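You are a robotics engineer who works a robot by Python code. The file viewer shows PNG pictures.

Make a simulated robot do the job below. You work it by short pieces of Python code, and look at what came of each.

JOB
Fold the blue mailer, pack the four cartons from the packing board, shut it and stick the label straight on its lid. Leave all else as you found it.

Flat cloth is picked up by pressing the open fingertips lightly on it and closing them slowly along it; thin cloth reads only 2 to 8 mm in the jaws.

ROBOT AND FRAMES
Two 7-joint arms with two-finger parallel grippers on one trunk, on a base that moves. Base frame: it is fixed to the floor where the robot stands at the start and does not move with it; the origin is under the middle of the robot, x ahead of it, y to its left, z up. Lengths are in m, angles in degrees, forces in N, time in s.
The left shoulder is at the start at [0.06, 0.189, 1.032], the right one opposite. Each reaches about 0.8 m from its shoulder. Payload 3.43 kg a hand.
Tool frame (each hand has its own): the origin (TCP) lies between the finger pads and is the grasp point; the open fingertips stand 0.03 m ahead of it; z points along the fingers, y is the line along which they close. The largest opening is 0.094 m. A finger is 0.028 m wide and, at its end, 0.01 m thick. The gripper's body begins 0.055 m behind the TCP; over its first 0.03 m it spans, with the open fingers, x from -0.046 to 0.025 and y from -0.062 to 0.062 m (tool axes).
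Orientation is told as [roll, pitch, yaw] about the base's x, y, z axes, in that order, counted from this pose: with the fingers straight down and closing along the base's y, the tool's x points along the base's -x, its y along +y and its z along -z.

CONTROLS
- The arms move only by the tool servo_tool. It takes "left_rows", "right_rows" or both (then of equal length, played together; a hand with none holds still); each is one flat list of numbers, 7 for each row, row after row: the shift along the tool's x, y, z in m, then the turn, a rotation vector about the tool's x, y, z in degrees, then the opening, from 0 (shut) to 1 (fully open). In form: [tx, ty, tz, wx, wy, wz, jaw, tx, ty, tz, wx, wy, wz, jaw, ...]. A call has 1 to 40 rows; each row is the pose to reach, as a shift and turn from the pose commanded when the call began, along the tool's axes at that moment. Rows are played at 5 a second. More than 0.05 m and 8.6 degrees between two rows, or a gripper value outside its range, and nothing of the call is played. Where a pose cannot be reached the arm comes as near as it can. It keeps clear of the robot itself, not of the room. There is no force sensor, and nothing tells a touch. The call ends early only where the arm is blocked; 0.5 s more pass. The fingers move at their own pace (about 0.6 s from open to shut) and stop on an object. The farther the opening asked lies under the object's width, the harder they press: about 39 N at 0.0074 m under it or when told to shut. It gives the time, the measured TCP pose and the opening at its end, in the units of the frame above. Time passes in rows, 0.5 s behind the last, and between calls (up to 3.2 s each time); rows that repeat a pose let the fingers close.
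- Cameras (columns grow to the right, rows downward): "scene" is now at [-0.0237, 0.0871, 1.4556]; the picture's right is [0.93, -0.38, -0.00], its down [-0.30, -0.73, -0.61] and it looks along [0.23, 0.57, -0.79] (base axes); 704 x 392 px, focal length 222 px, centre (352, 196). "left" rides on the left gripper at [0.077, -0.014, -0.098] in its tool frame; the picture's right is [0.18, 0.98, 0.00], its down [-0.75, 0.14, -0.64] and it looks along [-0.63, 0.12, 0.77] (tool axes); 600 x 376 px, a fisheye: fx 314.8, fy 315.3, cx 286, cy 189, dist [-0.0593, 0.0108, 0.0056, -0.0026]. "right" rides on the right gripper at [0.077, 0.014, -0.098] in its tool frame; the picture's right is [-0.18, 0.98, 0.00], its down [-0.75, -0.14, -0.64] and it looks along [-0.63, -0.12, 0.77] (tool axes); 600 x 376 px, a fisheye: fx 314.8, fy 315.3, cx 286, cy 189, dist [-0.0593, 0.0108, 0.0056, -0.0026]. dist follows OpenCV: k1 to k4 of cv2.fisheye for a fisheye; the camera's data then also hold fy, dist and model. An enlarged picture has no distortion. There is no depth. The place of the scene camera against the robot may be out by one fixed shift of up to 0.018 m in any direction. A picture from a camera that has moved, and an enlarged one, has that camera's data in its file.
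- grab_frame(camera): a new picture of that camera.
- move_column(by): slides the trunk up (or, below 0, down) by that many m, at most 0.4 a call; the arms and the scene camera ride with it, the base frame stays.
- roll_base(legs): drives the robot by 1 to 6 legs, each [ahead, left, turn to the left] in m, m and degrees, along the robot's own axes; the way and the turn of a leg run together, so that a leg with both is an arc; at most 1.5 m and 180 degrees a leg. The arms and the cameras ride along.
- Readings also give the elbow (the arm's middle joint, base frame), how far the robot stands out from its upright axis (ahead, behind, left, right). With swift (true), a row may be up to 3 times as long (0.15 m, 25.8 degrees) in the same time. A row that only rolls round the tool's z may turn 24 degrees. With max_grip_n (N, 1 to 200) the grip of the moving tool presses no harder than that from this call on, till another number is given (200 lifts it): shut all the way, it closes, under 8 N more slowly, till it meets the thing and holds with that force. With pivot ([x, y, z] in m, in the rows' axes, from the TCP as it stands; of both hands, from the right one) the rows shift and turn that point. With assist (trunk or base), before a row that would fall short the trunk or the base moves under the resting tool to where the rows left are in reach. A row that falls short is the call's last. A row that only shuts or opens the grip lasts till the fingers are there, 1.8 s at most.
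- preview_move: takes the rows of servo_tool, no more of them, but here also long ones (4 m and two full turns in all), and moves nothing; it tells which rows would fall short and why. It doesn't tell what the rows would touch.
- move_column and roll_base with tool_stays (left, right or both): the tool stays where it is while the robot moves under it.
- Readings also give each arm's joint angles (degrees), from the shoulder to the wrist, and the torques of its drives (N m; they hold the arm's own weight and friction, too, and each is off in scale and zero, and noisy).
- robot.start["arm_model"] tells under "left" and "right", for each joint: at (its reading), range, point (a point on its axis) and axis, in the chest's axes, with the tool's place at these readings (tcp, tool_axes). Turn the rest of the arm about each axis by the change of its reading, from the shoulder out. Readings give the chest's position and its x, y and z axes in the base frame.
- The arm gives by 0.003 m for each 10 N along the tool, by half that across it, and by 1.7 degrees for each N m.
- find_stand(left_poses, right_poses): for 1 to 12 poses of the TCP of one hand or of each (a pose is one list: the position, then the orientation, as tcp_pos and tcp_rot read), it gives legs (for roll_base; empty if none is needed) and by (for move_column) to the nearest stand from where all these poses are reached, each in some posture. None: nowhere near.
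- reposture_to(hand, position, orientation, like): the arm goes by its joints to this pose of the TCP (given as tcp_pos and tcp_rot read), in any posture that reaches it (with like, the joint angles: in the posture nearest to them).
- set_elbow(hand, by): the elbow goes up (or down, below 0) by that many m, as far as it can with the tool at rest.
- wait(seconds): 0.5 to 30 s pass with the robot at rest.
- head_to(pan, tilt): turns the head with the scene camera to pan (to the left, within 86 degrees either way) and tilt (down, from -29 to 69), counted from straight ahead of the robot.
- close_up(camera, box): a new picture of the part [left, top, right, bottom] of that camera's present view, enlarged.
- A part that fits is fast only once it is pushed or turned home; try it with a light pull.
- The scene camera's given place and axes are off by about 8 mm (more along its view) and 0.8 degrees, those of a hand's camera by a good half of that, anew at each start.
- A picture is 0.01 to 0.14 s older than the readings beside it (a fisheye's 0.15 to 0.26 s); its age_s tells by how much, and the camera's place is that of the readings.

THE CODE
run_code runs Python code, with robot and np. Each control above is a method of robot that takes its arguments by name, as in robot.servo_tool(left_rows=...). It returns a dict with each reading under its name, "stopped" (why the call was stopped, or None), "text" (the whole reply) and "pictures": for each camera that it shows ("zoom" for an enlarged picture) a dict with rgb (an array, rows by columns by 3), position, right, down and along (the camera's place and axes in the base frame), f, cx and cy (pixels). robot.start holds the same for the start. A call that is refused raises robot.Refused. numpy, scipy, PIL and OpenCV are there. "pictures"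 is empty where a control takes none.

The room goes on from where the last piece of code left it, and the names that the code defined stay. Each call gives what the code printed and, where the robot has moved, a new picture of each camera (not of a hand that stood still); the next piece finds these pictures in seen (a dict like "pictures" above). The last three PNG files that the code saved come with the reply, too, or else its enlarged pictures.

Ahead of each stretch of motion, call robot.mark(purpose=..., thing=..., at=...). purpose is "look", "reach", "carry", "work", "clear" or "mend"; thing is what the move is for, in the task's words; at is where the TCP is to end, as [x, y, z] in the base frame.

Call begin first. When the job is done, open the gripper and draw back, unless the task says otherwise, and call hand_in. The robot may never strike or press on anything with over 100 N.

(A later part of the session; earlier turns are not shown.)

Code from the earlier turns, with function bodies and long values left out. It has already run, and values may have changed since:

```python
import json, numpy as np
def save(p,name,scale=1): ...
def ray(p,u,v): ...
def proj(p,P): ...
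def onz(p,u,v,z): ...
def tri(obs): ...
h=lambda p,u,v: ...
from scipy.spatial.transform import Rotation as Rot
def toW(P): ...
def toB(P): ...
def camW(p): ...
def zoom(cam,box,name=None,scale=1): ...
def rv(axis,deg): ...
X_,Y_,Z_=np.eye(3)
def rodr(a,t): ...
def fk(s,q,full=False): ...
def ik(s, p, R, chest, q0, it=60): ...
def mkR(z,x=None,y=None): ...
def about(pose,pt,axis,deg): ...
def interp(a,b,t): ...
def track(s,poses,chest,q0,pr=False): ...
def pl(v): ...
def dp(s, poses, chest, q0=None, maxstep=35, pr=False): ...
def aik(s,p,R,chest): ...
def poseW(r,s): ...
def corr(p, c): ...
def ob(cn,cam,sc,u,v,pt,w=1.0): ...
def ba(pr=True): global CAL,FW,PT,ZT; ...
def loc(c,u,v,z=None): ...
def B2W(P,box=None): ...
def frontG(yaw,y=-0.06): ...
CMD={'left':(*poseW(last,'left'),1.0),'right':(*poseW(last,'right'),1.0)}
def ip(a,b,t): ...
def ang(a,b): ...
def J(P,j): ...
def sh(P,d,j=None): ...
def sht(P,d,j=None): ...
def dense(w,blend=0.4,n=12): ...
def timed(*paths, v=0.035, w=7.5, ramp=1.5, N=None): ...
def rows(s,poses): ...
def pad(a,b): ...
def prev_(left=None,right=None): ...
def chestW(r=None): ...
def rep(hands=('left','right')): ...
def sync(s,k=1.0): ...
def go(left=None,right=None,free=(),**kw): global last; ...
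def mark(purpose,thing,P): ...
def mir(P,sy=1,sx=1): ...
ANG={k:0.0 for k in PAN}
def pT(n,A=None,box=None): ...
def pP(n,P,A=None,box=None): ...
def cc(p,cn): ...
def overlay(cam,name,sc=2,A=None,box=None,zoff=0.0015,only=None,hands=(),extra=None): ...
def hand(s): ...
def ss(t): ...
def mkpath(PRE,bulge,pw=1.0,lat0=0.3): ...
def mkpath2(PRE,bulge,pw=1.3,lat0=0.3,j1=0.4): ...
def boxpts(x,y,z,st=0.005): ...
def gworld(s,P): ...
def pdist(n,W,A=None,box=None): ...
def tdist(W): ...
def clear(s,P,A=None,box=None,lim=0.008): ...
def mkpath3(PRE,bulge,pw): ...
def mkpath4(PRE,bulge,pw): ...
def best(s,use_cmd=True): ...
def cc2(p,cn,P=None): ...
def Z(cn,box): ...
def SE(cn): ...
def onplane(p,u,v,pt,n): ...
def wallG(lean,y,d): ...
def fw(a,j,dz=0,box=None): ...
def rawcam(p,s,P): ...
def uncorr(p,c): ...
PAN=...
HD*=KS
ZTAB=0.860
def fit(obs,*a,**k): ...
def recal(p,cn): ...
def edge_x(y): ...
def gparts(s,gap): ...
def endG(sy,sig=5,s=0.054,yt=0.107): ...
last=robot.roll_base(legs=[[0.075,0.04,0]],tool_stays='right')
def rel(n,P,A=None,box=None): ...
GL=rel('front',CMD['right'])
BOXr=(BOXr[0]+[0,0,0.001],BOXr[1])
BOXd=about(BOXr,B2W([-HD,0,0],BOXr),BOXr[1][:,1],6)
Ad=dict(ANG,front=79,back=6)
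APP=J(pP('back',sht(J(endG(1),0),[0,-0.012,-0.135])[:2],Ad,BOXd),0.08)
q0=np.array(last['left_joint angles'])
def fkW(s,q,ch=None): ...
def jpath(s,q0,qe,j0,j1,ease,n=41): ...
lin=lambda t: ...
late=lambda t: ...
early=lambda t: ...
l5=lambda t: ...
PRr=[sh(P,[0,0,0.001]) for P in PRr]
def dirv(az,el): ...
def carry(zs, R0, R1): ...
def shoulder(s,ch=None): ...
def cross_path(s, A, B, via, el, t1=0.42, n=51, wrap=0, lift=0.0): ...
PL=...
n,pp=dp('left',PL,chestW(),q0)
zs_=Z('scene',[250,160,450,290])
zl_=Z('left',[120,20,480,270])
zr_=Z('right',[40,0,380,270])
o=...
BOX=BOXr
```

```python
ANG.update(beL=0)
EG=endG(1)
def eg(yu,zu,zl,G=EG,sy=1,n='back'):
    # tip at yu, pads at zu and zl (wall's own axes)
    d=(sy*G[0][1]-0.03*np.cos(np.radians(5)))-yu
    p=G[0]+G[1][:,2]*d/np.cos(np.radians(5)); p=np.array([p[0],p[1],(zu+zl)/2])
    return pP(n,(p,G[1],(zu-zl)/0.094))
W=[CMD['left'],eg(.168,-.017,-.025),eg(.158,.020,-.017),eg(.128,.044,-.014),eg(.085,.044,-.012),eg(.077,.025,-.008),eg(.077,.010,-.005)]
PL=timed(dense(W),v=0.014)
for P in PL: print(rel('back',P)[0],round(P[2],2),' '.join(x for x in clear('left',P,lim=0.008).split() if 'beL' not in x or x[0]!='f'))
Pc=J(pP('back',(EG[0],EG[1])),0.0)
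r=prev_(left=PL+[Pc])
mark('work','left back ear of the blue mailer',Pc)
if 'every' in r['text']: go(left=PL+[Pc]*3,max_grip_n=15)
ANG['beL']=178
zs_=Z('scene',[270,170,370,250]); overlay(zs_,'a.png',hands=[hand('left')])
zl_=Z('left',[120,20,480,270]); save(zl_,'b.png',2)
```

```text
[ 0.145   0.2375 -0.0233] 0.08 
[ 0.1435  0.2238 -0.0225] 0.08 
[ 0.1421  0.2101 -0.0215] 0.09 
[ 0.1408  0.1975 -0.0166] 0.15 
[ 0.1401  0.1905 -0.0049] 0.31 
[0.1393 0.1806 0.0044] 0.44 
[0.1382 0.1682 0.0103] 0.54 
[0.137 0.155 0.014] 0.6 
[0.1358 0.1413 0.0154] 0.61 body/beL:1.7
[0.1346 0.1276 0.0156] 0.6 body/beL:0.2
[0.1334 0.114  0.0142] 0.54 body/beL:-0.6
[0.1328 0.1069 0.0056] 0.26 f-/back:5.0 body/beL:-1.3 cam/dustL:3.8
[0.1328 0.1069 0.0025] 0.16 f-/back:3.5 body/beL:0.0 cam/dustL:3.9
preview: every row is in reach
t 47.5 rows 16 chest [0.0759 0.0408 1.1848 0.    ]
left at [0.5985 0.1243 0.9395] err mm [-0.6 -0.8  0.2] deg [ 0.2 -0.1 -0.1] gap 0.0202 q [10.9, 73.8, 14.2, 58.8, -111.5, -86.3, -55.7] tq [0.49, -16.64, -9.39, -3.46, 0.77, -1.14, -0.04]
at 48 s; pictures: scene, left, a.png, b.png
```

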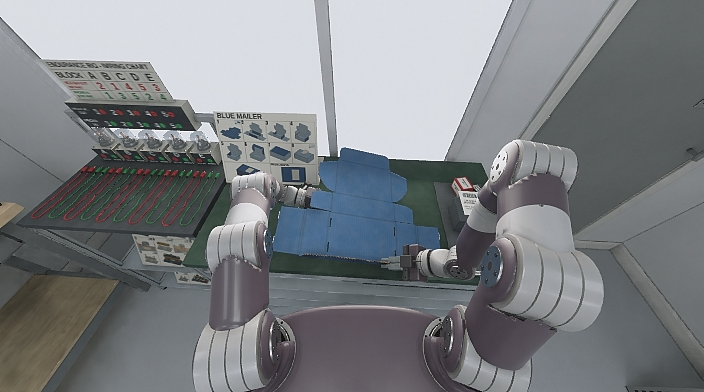

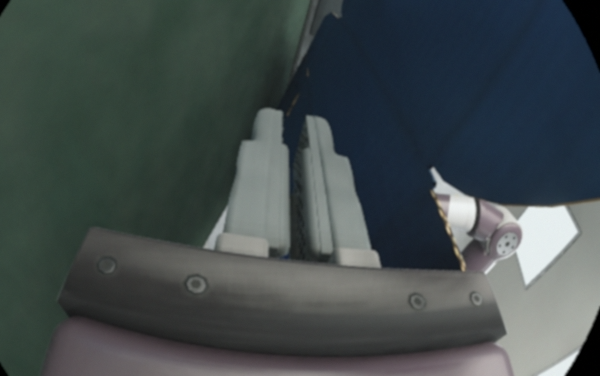

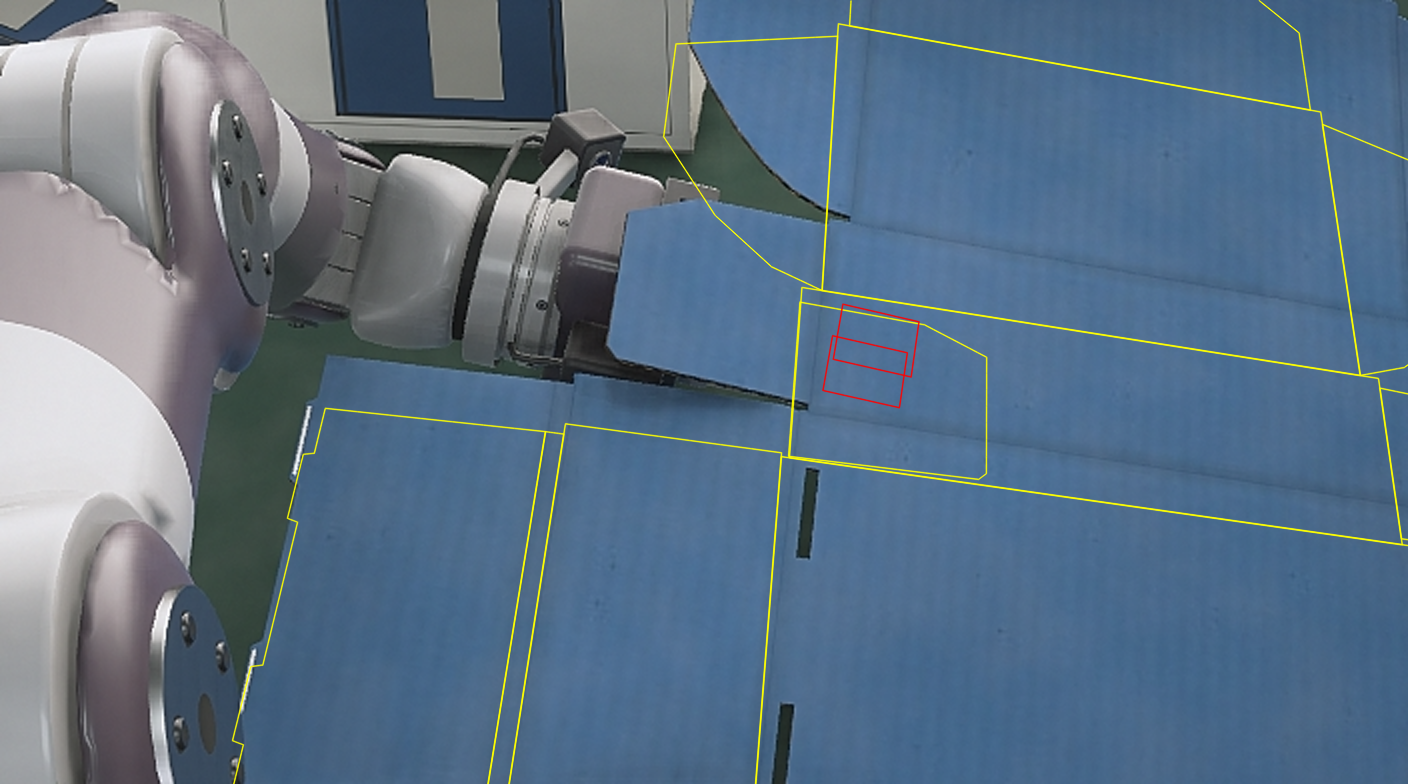

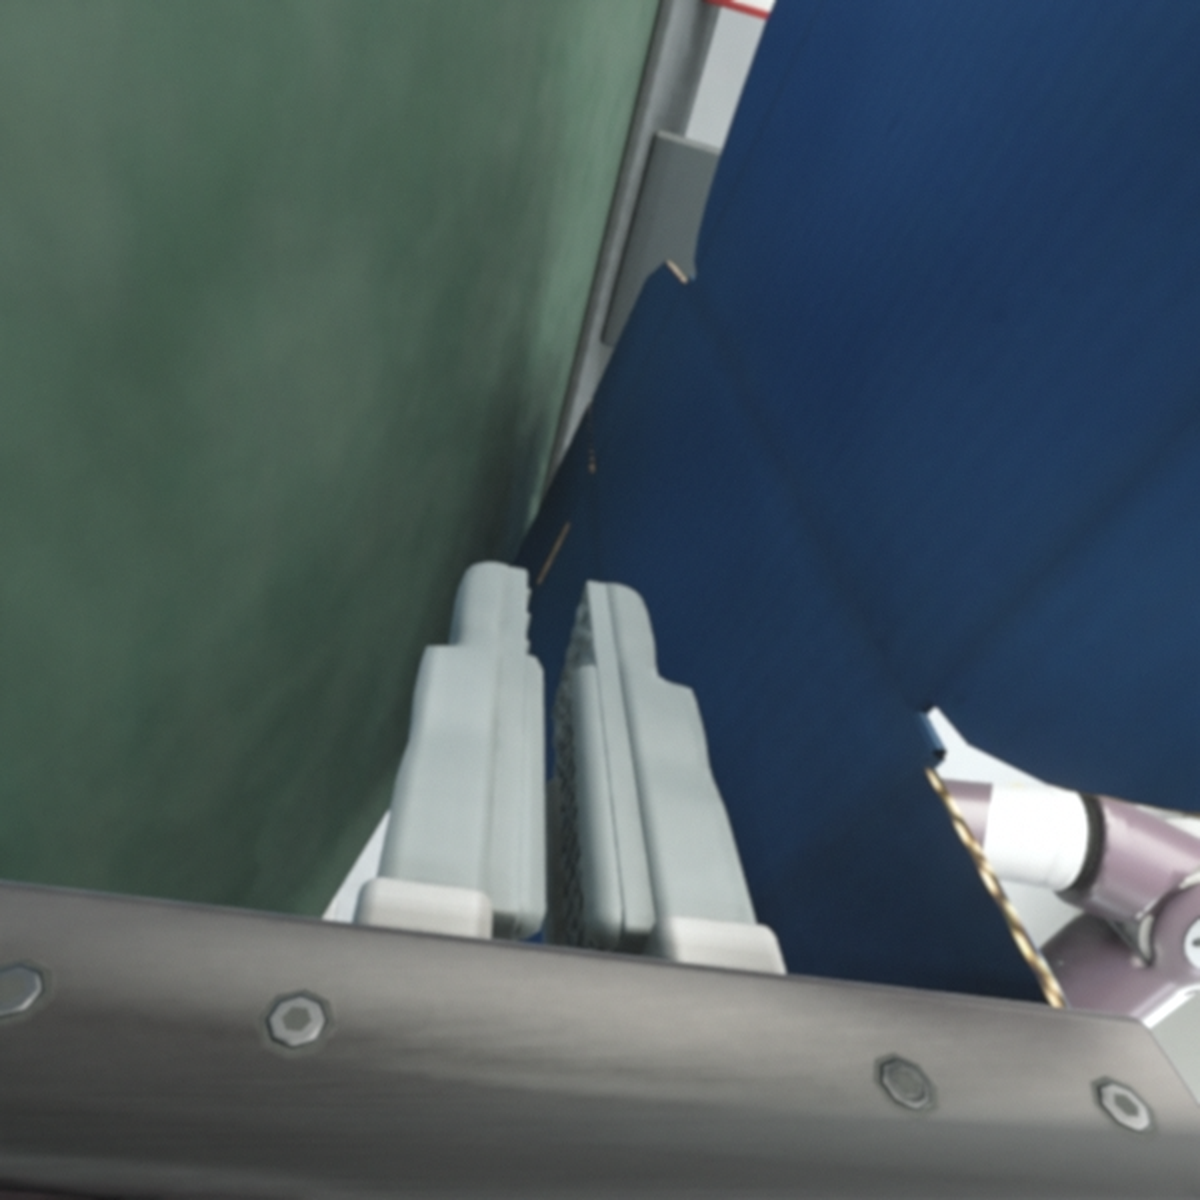

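```python
zs_=Z('scene',[265,140,455,280]); save(zs_,'a.png',2)
zr_=Z('right',[40,0,380,270]); save(zr_,'b.png',2)
```

```text
at 48 s; pictures: a.png, b.png
```

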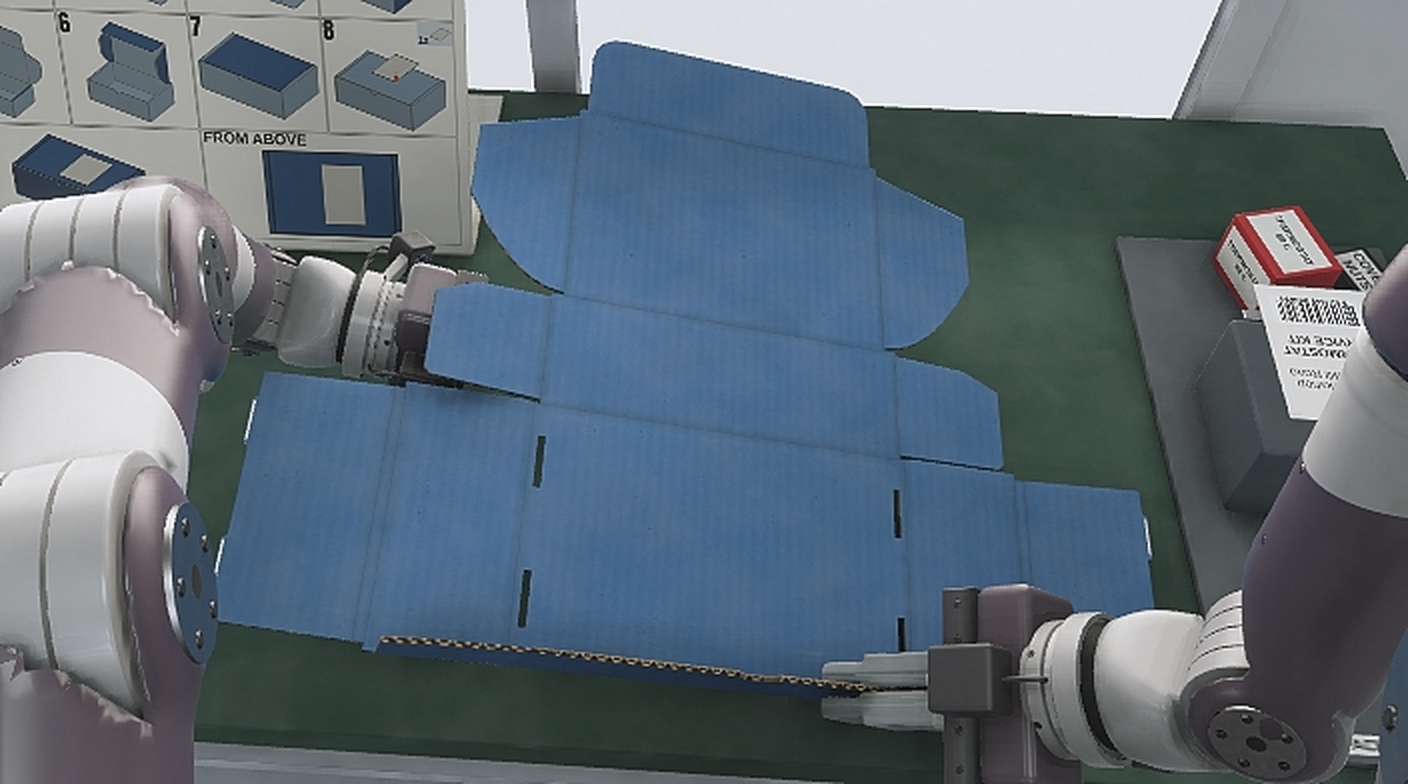

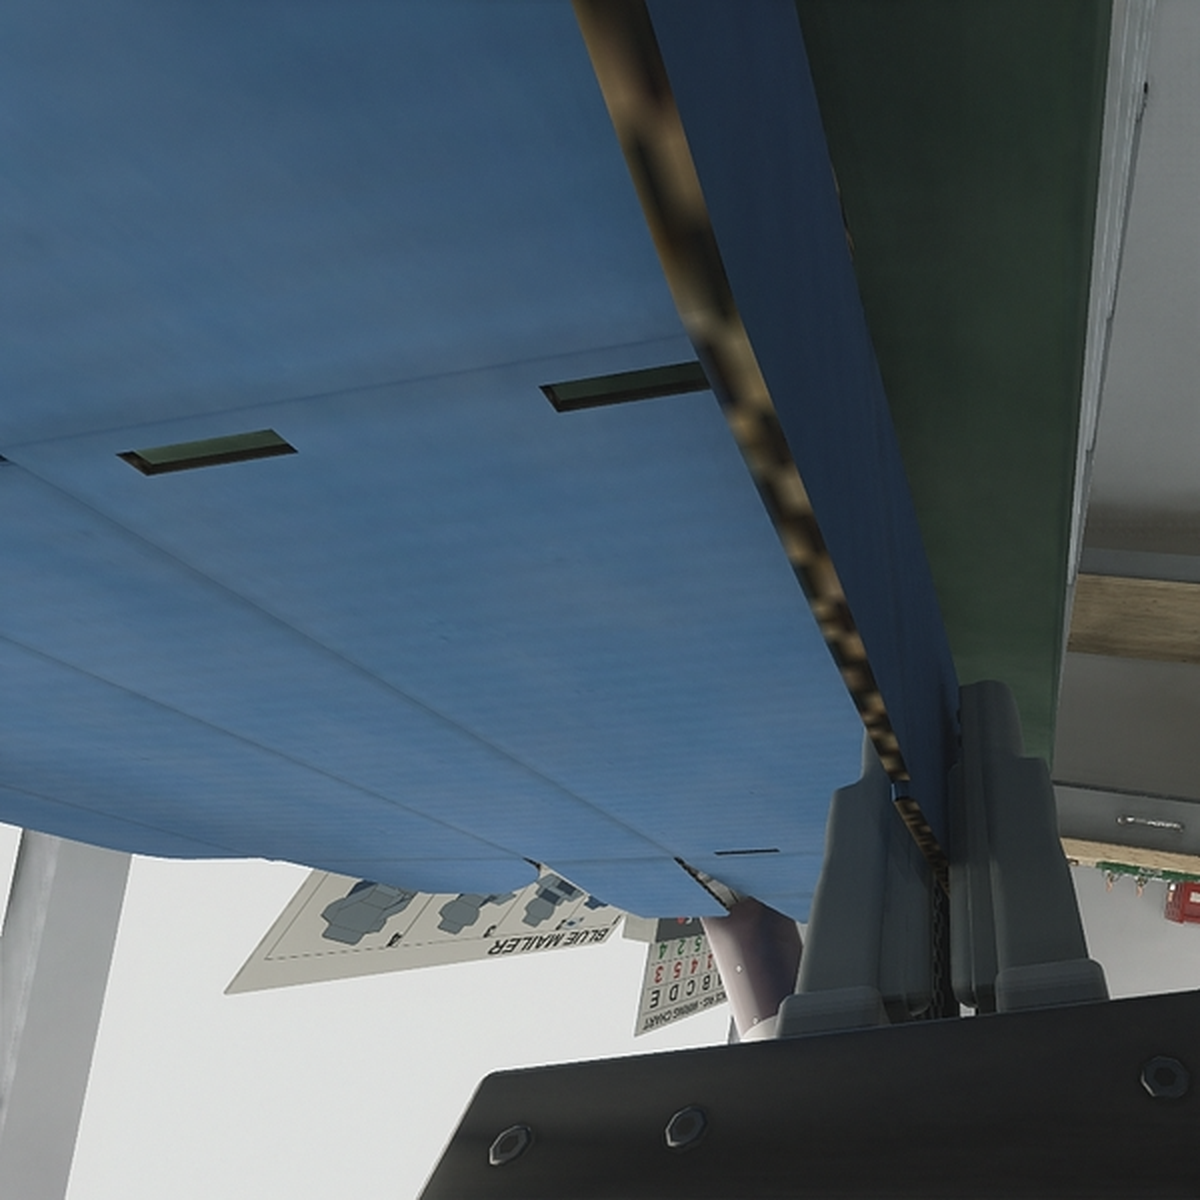

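```python
BOXprev,ANGprev=BOX,dict(ANG); ANG['beL']=10
o=[(zs_,2,540,401,'bottom',(.0805,.1205)),(zs_,2,901,458,'bottom',(.0805,-.1205)),(zs_,2,534,487,'bottom',(.026,.119)),(zs_,2,546,436,'bottom',(.059,.114)),(zs_,2,893,490,'bottom',(.059,-.114)),(zs_,2,518,627,'bottom',(-.059,.119)),
 (zs_,2,564,293,'lid',(.160,.1125)),(zs_,2,885,348,'lid',(.160,-.1125)),(zs_,2,582,110,'lid',(.314,.1125)),(zs_,2,876,169,'lid',(.314,-.1125)),
 (zs_,2,263,372,'inL',(.074,.2845)),(zs_,2,1139,491,'inR',(.074,-.2845)),(zs_,2,1013,475,'outR',(.081,-.202)),(zs_,2,407,382,'outL',(.081,.202)),
 (zs_,2,437,290,'beL',(.140,.195)),(zs_,2,425,366,'beL',(.085,.195)),(zs_,2,481,125,'dustL',(.283,.181)),(zs_,2,998,395,'beR',(.140,-.195)),(zs_,2,964,220,'dustR',(.283,-.181)),
 (zs_,2,782,679,'front',(-.158,-.011)),
 (zr_,2,299,452,'bottom',(.026,-.114)),(zr_,2,538,387,'bottom',(-.026,-.119)),(zr_,2,116,453,'bottom',(.059,-.119)),(zr_,2,675,857,'bottom',(.0805,.1205)),(zr_,2,525,858,'lid',(.160,.1125)),(zr_,2,890,800,'front',(-.158,-.1205)),(zr_,2,730,914,'beL',(.085,.195))]
fit(o,['front','back','lid','outL','outR','beL','dustL','beR','dustR','spR'],'xyzrpw')
print(clear('left',(*poseW(last,'left'),0.0),lim=0.01))
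```

```text
box [0.4642 0.0165 0.9285] rpy [ 15.5 -11.2  -3.5] {'front': np.float64(84.0), 'back': np.float64(-0.9), 'lid': np.float64(-1.7), 'outL': np.float64(-0.9), 'outR': np.float64(0.4), 'beL': np.float64(9.7), 'dustL': np.float64(-0.8), 'beR': np.float64(0.4), 'dustR': np.float64(0.9), 'spR': np.float64(15.4)} res mm [1.  0.4 0.4 0.9 1.3 0.7 0.4 0.8 0.6 0.6 1.8 0.3 0.1 0.7 0.3 1.8 0.5 1.2 1.1 1.3 0.6 1.2 0.6 0.6 1.3 1.1 0.9]
body/beL:-1.4
at 48 s; pictures: none, as the robot has not moved
```

```python
sync('left',0.5)
c=CMD['left']
A=sht(c,[0,-0.012,-0.06],0.0); B=sht(c,[0,-0.014,-0.128],0.1); C=sht(c,[0,0.004,-0.132],0.5)
PL=timed(dense([c,A,B,C],blend=0.3),v=0.025)
mark('mend','back wall of the blue mailer',C)
r=prev_(left=PL)
if 'every' in r['text']: go(left=PL,free=['left'],max_grip_n=200)
BOX=BOXprev; ANG.update(ANGprev); ANG['beL']=8
zs_=Z('scene',[255,150,455,285]); overlay(zs_,'a.png',hands=[hand('left')])
zl_=Z('left',[120,20,480,270]); overlay(zl_,'b.png',hands=[hand('left')],only=['back','beL','dustL'])
zr_=Z('right',[40,0,380,270]); overlay(zr_,'c.png',only=['front','back','bottom','beL','lid'])
```

```text
preview: every row is in reach
t 50.4 rows 8 chest [0.0759 0.0413 1.1848 0.    ]
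left at [0.6113 0.2519 0.978 ] err mm [0.7 1.1 1.1] deg [0.  0.3 0.1] gap 0.0469 q [24.0, 79.9, 6.0, 46.5, -120.9, -100.1, -46.4] tq [0.44, -17.11, -9.45, -3.99, 0.83, -1.09, -0.09]
at 50 s; pictures: scene, left, a.png, b.png, c.png
```

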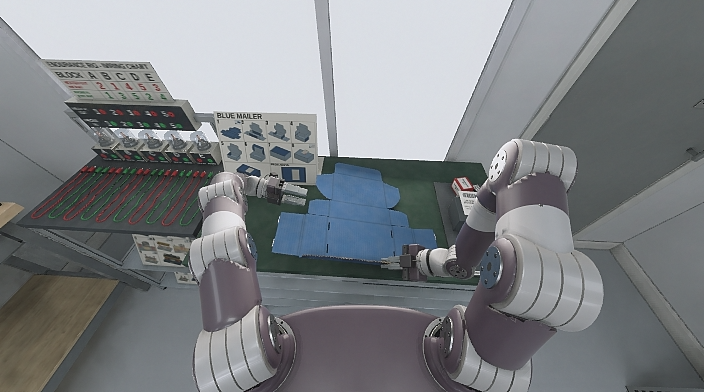

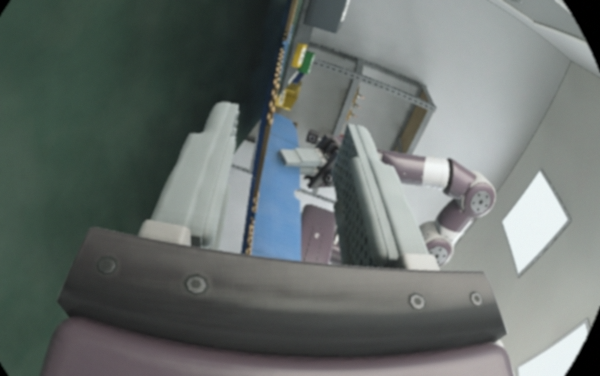

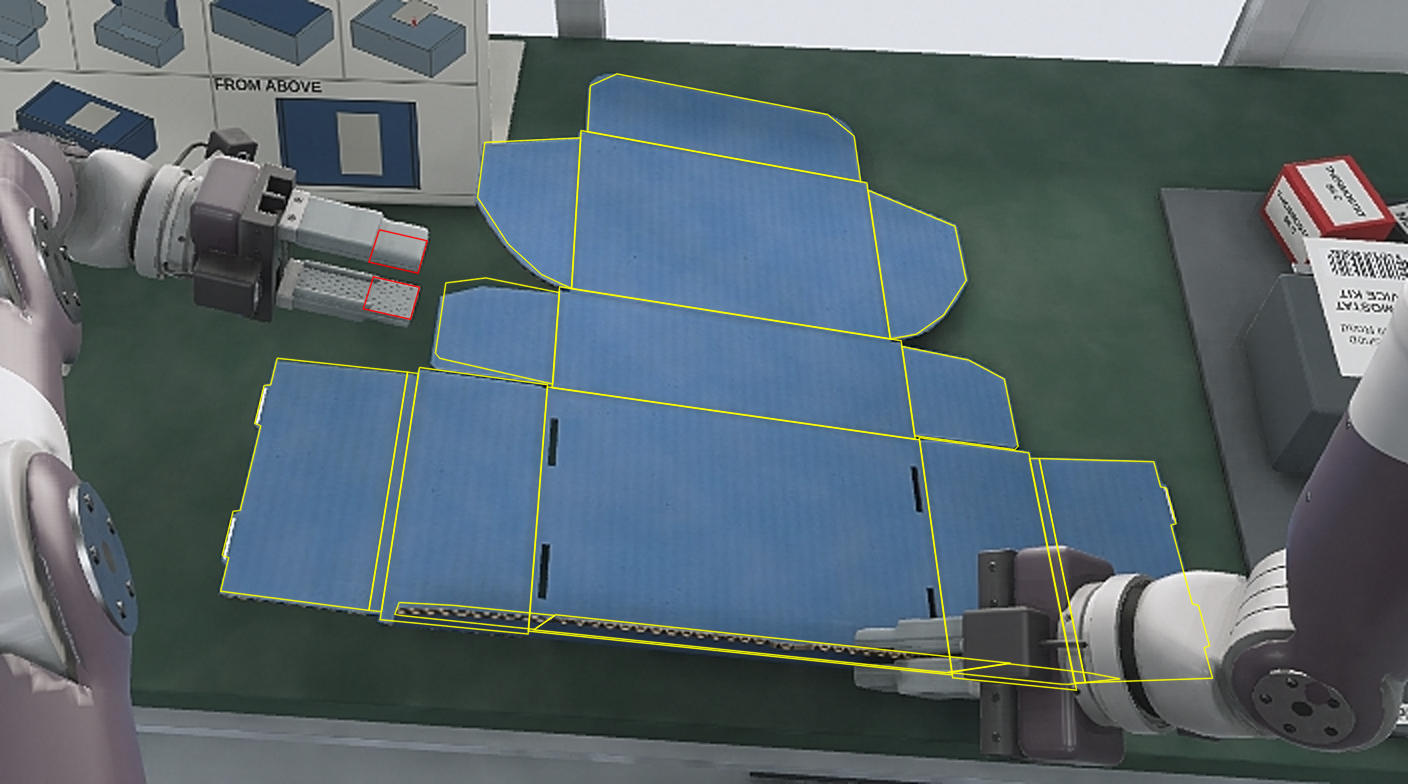

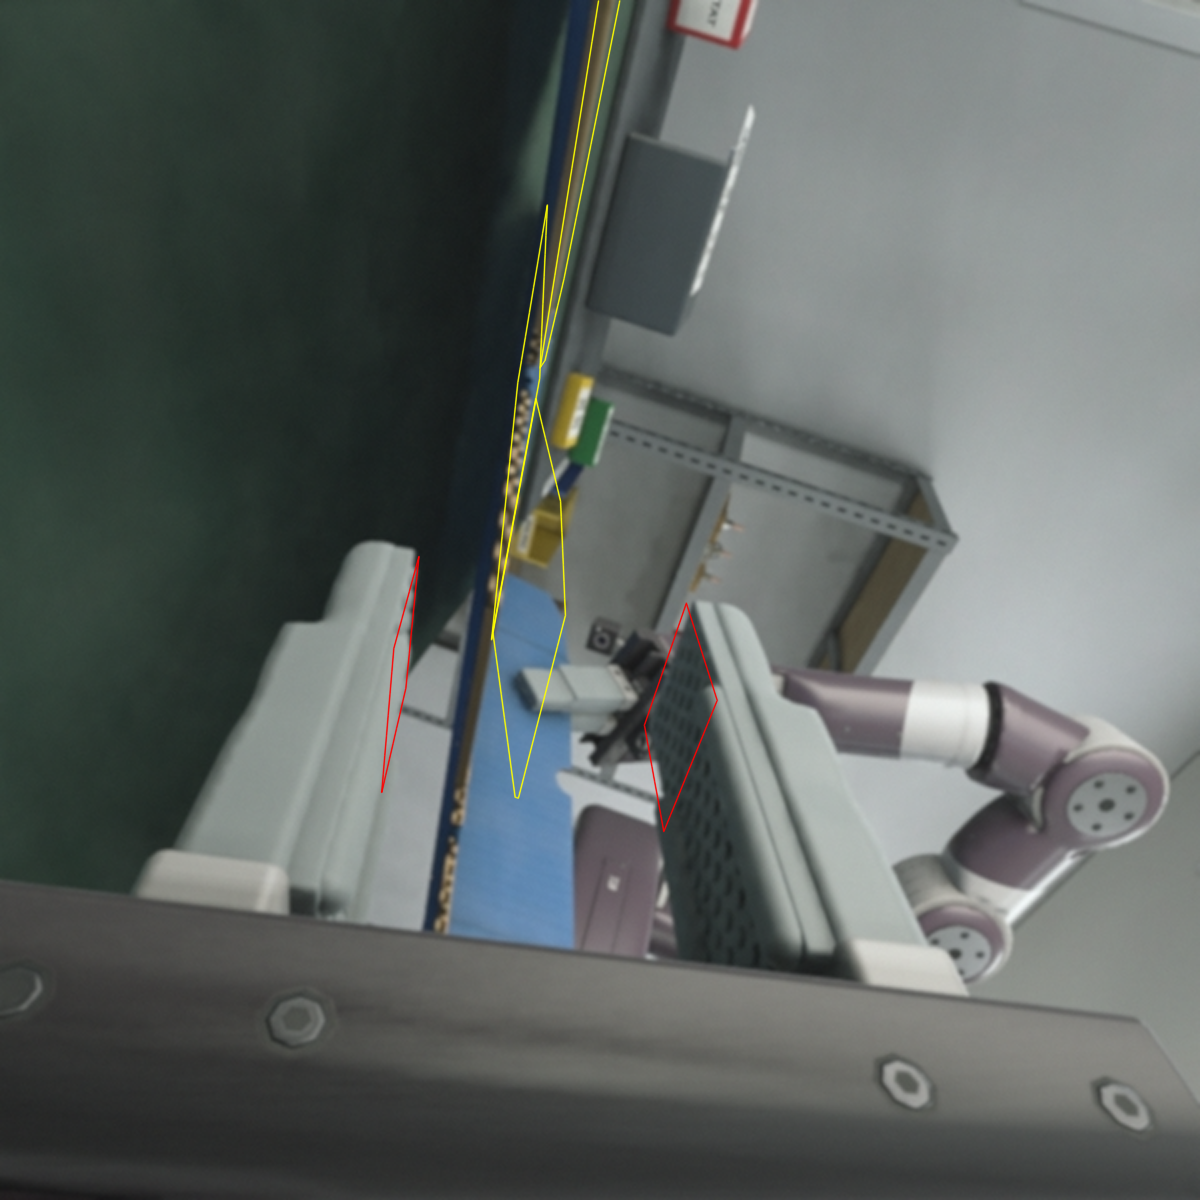

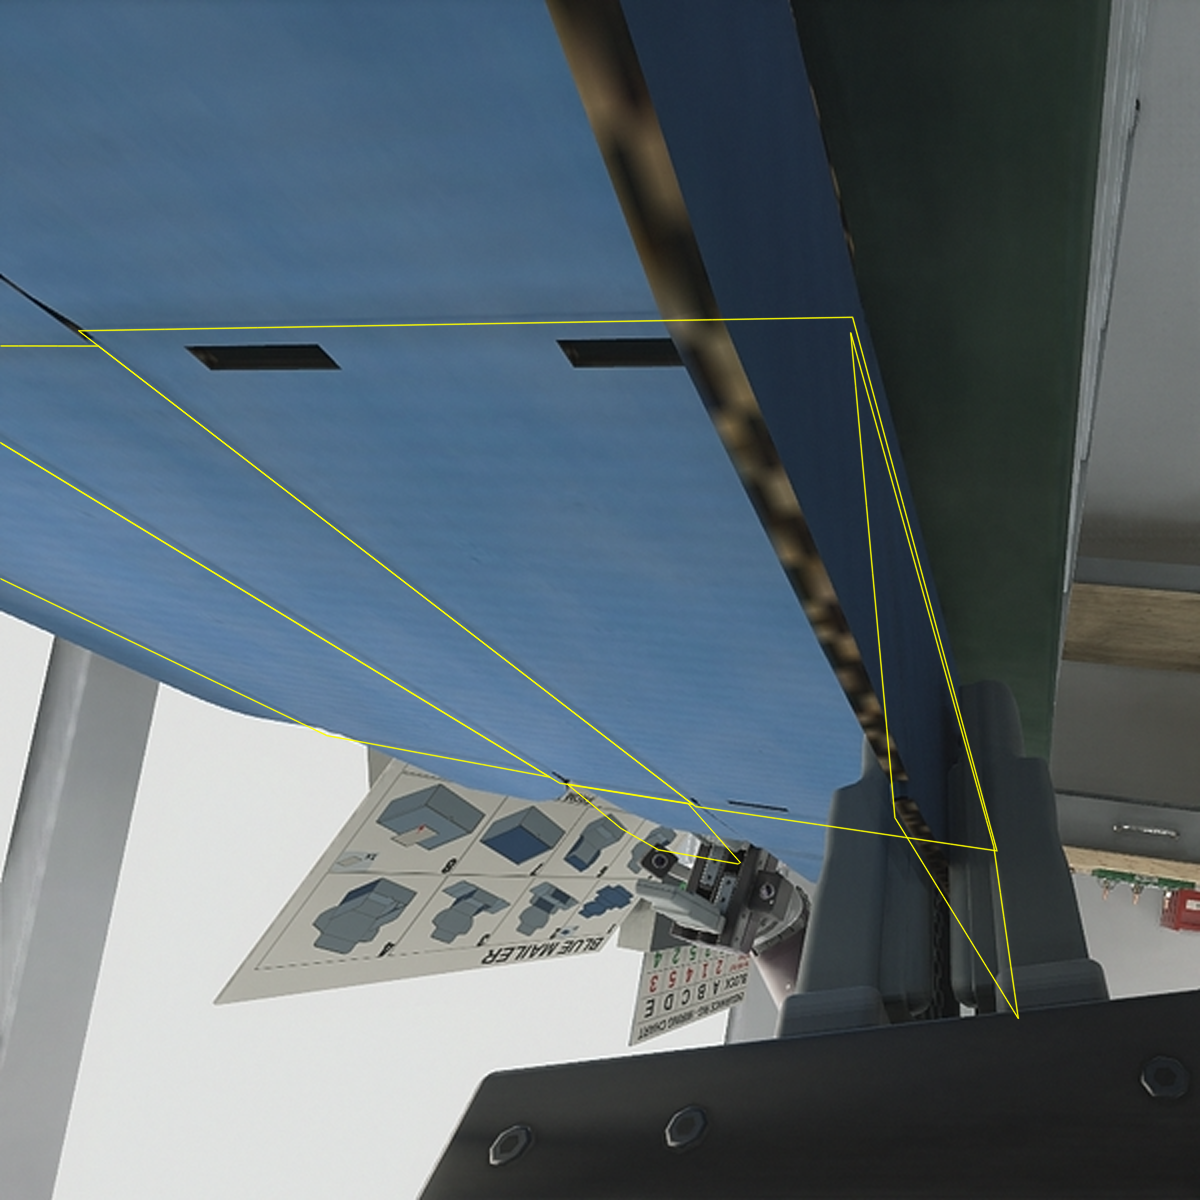

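```python
ANG.update(beL=0,back=-0.4,outL=0,outR=0,beR=0,dustL=0,dustR=0); 
GL=rel('front',CMD['right'])
GE=(np.array([HD+0.050,0.181,0.0]),mkR(-Y_,x=X_))
BOXa=BOX; ANGa=dict(ANG)
def st(om,pit,fr,lift):
    b=about(BOXa,B2W([HD,0,0],BOXa),BOXa[1][:,1],pit); b=(b[0]+[0,0,lift],b[1]); A=dict(ANGa,back=om+pit,front=fr)
    return b,A,J(pP('back',GE,A,b),0),J(pP('front',GL,A,b),0)
def sched(t,top=168,OM=104):
    be=top*t; om=OM*(1-(1-min(1,be/ (top*0.92)))**1.35) if be>0 else 0; om=min(om,be); pit=be-om
    k=pit/(168-OM); return om,pit,72-26*k,0.022*min(1,k*2.5)
S=[st(*sched(t)) for t in np.linspace(0,1,41)]
for t in np.linspace(0,1,11):
    b,A,l,r_=st(*sched(t)); low=min(pP(n,[[x,y,0] for x,y in PAN[n][3]],A,b)[:,2].min() for n in PAN)
    print(np.round(sched(t),3),'low',round(low-ZTAB,3),'L',' '.join(x for x in clear('left',J(l,.07),A,b,0.004).split() if '/beL' not in x),'| R',' '.join(x for x in clear('right',J(r_,.07),A,b,0.004).split() if '/front' not in x))
Lp,Rp_=timed([s[2] for s in S],[s[3] for s in S],v=0.025,w=7)
IN=timed(dense([CMD['left'],J(S[0][2],0.2)]),v=0.02)
print(len(Lp)); prev_(left=IN+Lp,right=[CMD['right']]*len(IN)+Rp_)
n,pp=dp('left',Lp,chestW()); print(n,pp[-1].round()); n,pp=dp('right',Rp_,chestW()); print(n,pp[-1].round(),Rp_[-1][0])
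```

```text
[ 0.  0. 72.  0.] low -0.001 L  | R 
[14.963  1.837 71.254  0.002] low 0.001 L  | R 
[29.3    4.3   70.253  0.004] low 0.003 L  | R 
[42.955  7.445 68.976  0.006] low 0.006 L  | R 
[55.858 11.342 67.392  0.01 ] low 0.01 L  | R 
[67.917 16.083 65.466  0.014] low 0.014 L body/inL:3.2 | R 
[79.004 21.796 63.145  0.019] low 0.019 L body/inL:-1.3 | R 
[88.927 28.673 60.352  0.022] low 0.021 L body/inL:-1.4 | R 
[97.35  37.05  56.948  0.022] low 0.021 L body/inL:-0.5 | R 
[103.408  47.792  52.585   0.022] low 0.019 L f+/outL:-1.1 f+/spL:-1.1 f+/inL:-1.1 body/inL:-1.4 | R body/lid:-1.4 body/tuck:-1.4 body/dustR:-1.0
[104.     64.     46.      0.022] low 0.015 L f+/outL:-1.5 f+/spL:-1.1 f+/inL:-1.3 body/inL:-1.2 | R f+/lid:-1.4 f+/tuck:-1.4 f-/lid:-1.5 body/tuck:-1.3
19
preview: every row is in reach
19 [  21.   27.   80.   30. -115.  -93. -153.]
19 [  12.   21.   35.   73. -142.  -86.   65.] [ 0.4992 -0.1002  1.1111]
at 50 s; pictures: scene
```

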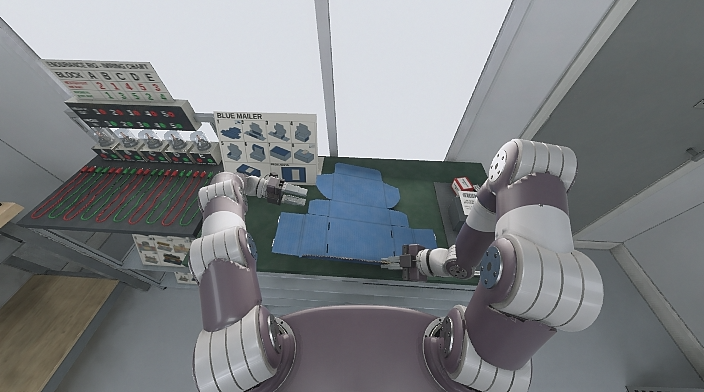

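```python
def sched(t,top=168,OM=104):
    be=top*t; om=OM*(1-(1-min(1,be/(top*0.92)))**1.35) if be>0 else 0; om=min(om,be); pit=be-om
    k=pit/(168-OM); return om,pit,72-33*k,0.022*min(1,k*2.5)
mark('reach','back wall of the blue mailer',S[0][2])
go(left=IN+[S[0][2]]*2)
if 0.004<last['left_finger_gap']<0.01:
    S=[st(*sched(t)) for t in np.linspace(0,140/168,41)]
    Lp,Rp_=timed([s[2] for s in S],[s[3] for s in S],v=0.025,w=7)
    mark('work','back wall of the blue mailer',Lp[-1])
    go(left=Lp,right=Rp_); BOX=S[-1][0]; ANG.update(S[-1][1])
zs_=Z('scene',[245,100,475,290]); overlay(zs_,'a.png',hands=[hand('left'),hand('right')])
```

```text
t 52.3 rows 7 chest [0.0759 0.0411 1.1848 0.    ]
left at [0.5941 0.1963 0.9565] err mm [-1.1 -0.5 -1.3] deg [-0.2  0.3  0. ] gap 0.0063 q [19.8, 69.9, 15.8, 60.8, -114.4, -88.3, -58.0] tq [0.12, -16.2, -8.66, -3.24, 0.59, -1.16, -0.16]
t 56.0 rows 16 chest [0.0757 0.0405 1.1878 0.    ]
left at [0.5364 0.1834 1.0276] err mm [-0.8 -0.7 -0.4] deg [-0.8  0.4 -0.2] gap 0.0063 q [20.8, 45.2, 31.1, 76.6, -114.8, -86.6, -163.8] tq [0.67, -12.99, -7.87, -2.9, -0.17, -0.71, -0.42]
right at [ 0.4254 -0.0912  1.0765] err mm [-2.1 -0.1 -0.4] deg [-0.1  0.3  0.8] gap 0.0068 q [16.3, 21.9, 8.4, 125.2, -128.0, -57.0, 31.3] tq [0.0, -10.05, -5.11, -2.14, 0.75, -1.0, 0.13]
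at 56 s; pictures: scene, right, left, a.png
```

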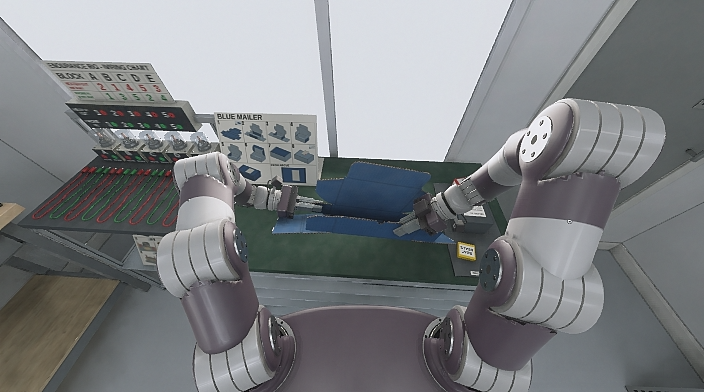

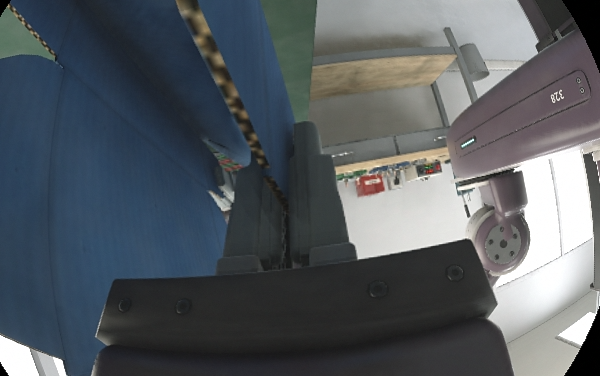

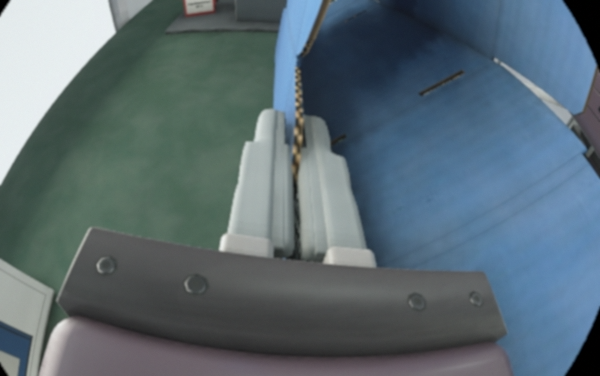

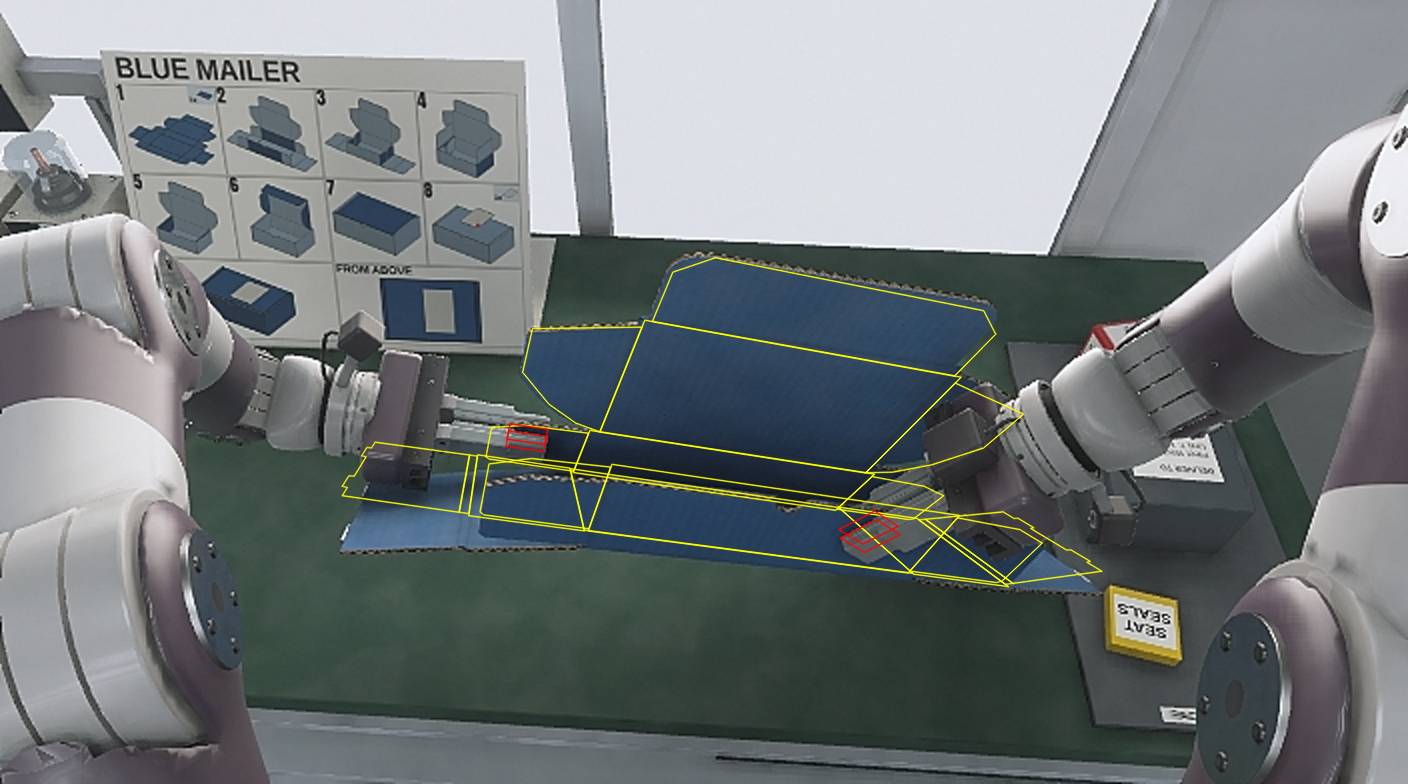

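```python
s0=np.array(sched(140/168)); s1=np.array([101,66,39,0.022])
S=[st(*(s0+(s1-s0)*t)) for t in np.linspace(0,1,11)]
Lp,Rp_=timed([s[2] for s in S],[sh(s[3],[-0.002*t,0,0]) for s,t in zip(S,np.linspace(0,1,11))],v=0.018,w=5)
r=prev_(left=Lp,right=Rp_)
if 'every' in r['text']:
    go(left=Lp,right=Rp_); BOX=S[-1][0]; ANG.update(S[-1][1])
zs_=Z('scene',[245,100,475,290]); overlay(zs_,'a.png',hands=[hand('left'),hand('right')])
```

```text
preview: every row is in reach
t 57.7 rows 6 chest [0.0759 0.0404 1.1878 0.    ]
left at [0.5367 0.1823 1.0282] err mm [ 0.7 -1.9  0.4] deg [-1.3  1.2  0.5] gap 0.0077 q [20.8, 45.3, 31.2, 76.5, -114.4, -87.0, -164.2] tq [0.77, -12.41, -7.5, -2.21, -1.66, -0.44, -0.84]
right at [ 0.4935 -0.1001  1.1133] err mm [-3.3  1.1 -1.7] deg [-0.4 -0.2  3. ] gap 0.0101 q [12.4, 35.8, -0.6, 101.4, -141.8, -77.8, 56.7] tq [2.77, -13.88, -7.07, -4.25, 1.87, 0.25, 0.67]
at 58 s; pictures: scene, right, a.png
```

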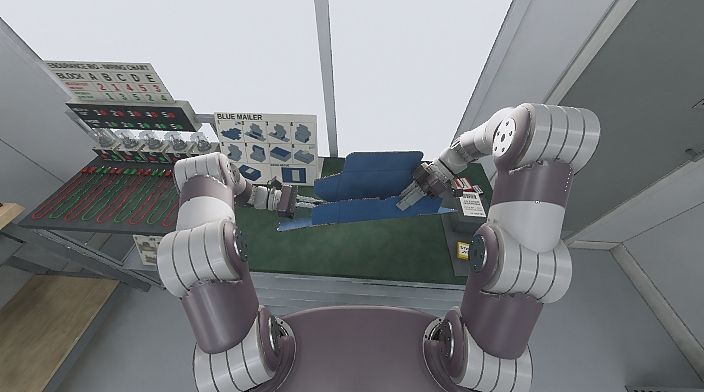

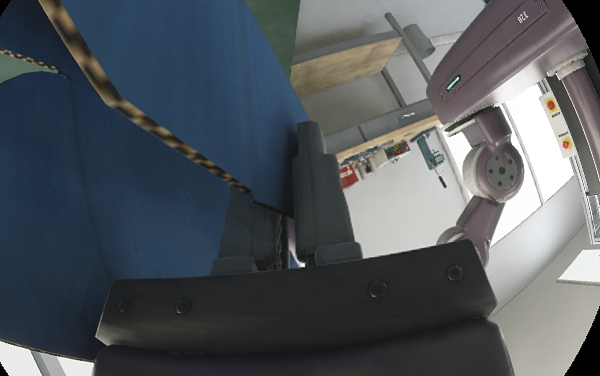

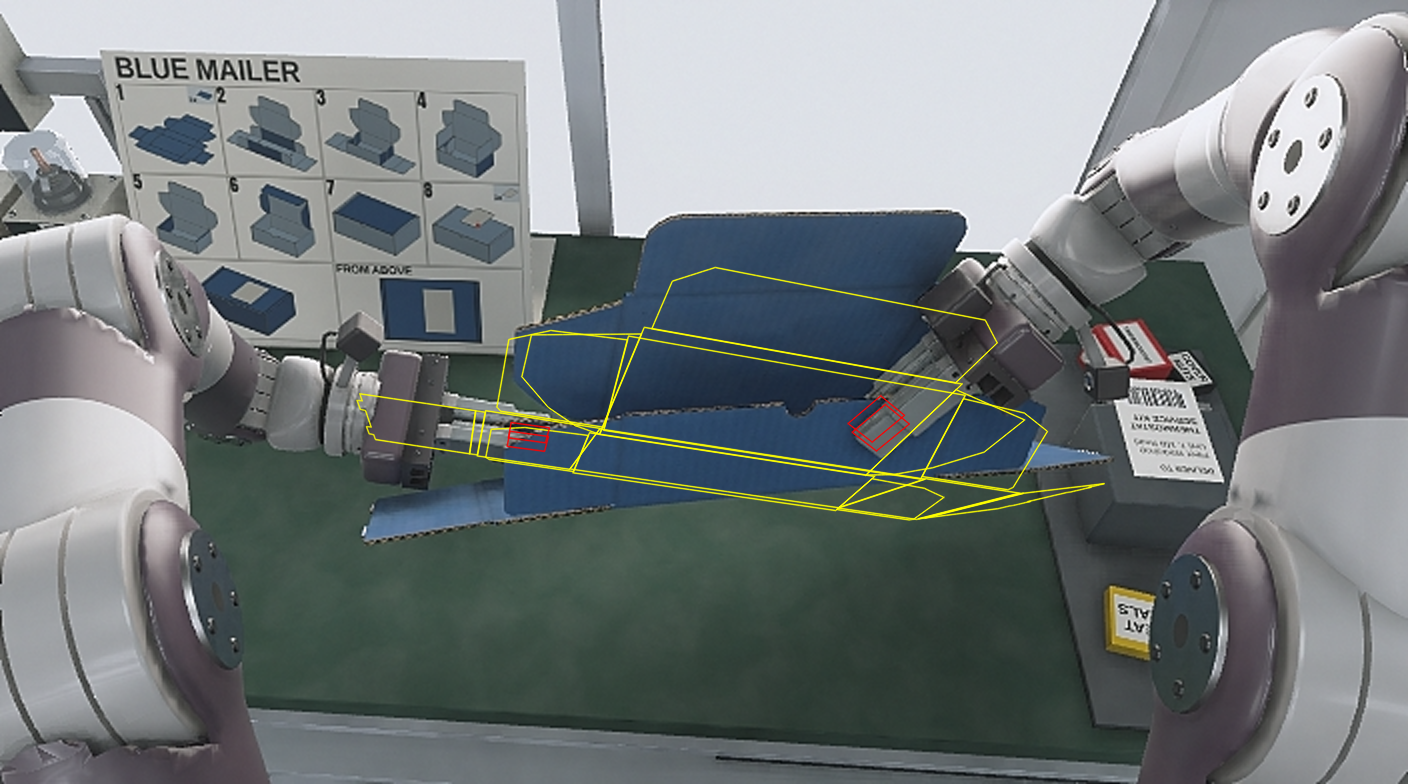

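```python
zs_=Z('scene',[265,135,465,250]); save(zs_,'a.png',2)
zl_=Z('left',[120,20,480,270]); save(zl_,'b.png',2)
zr_=Z('right',[40,0,380,270]); save(zr_,'c.png',2)
```

```text
at 58 s; pictures: a.png, b.png, c.png
```

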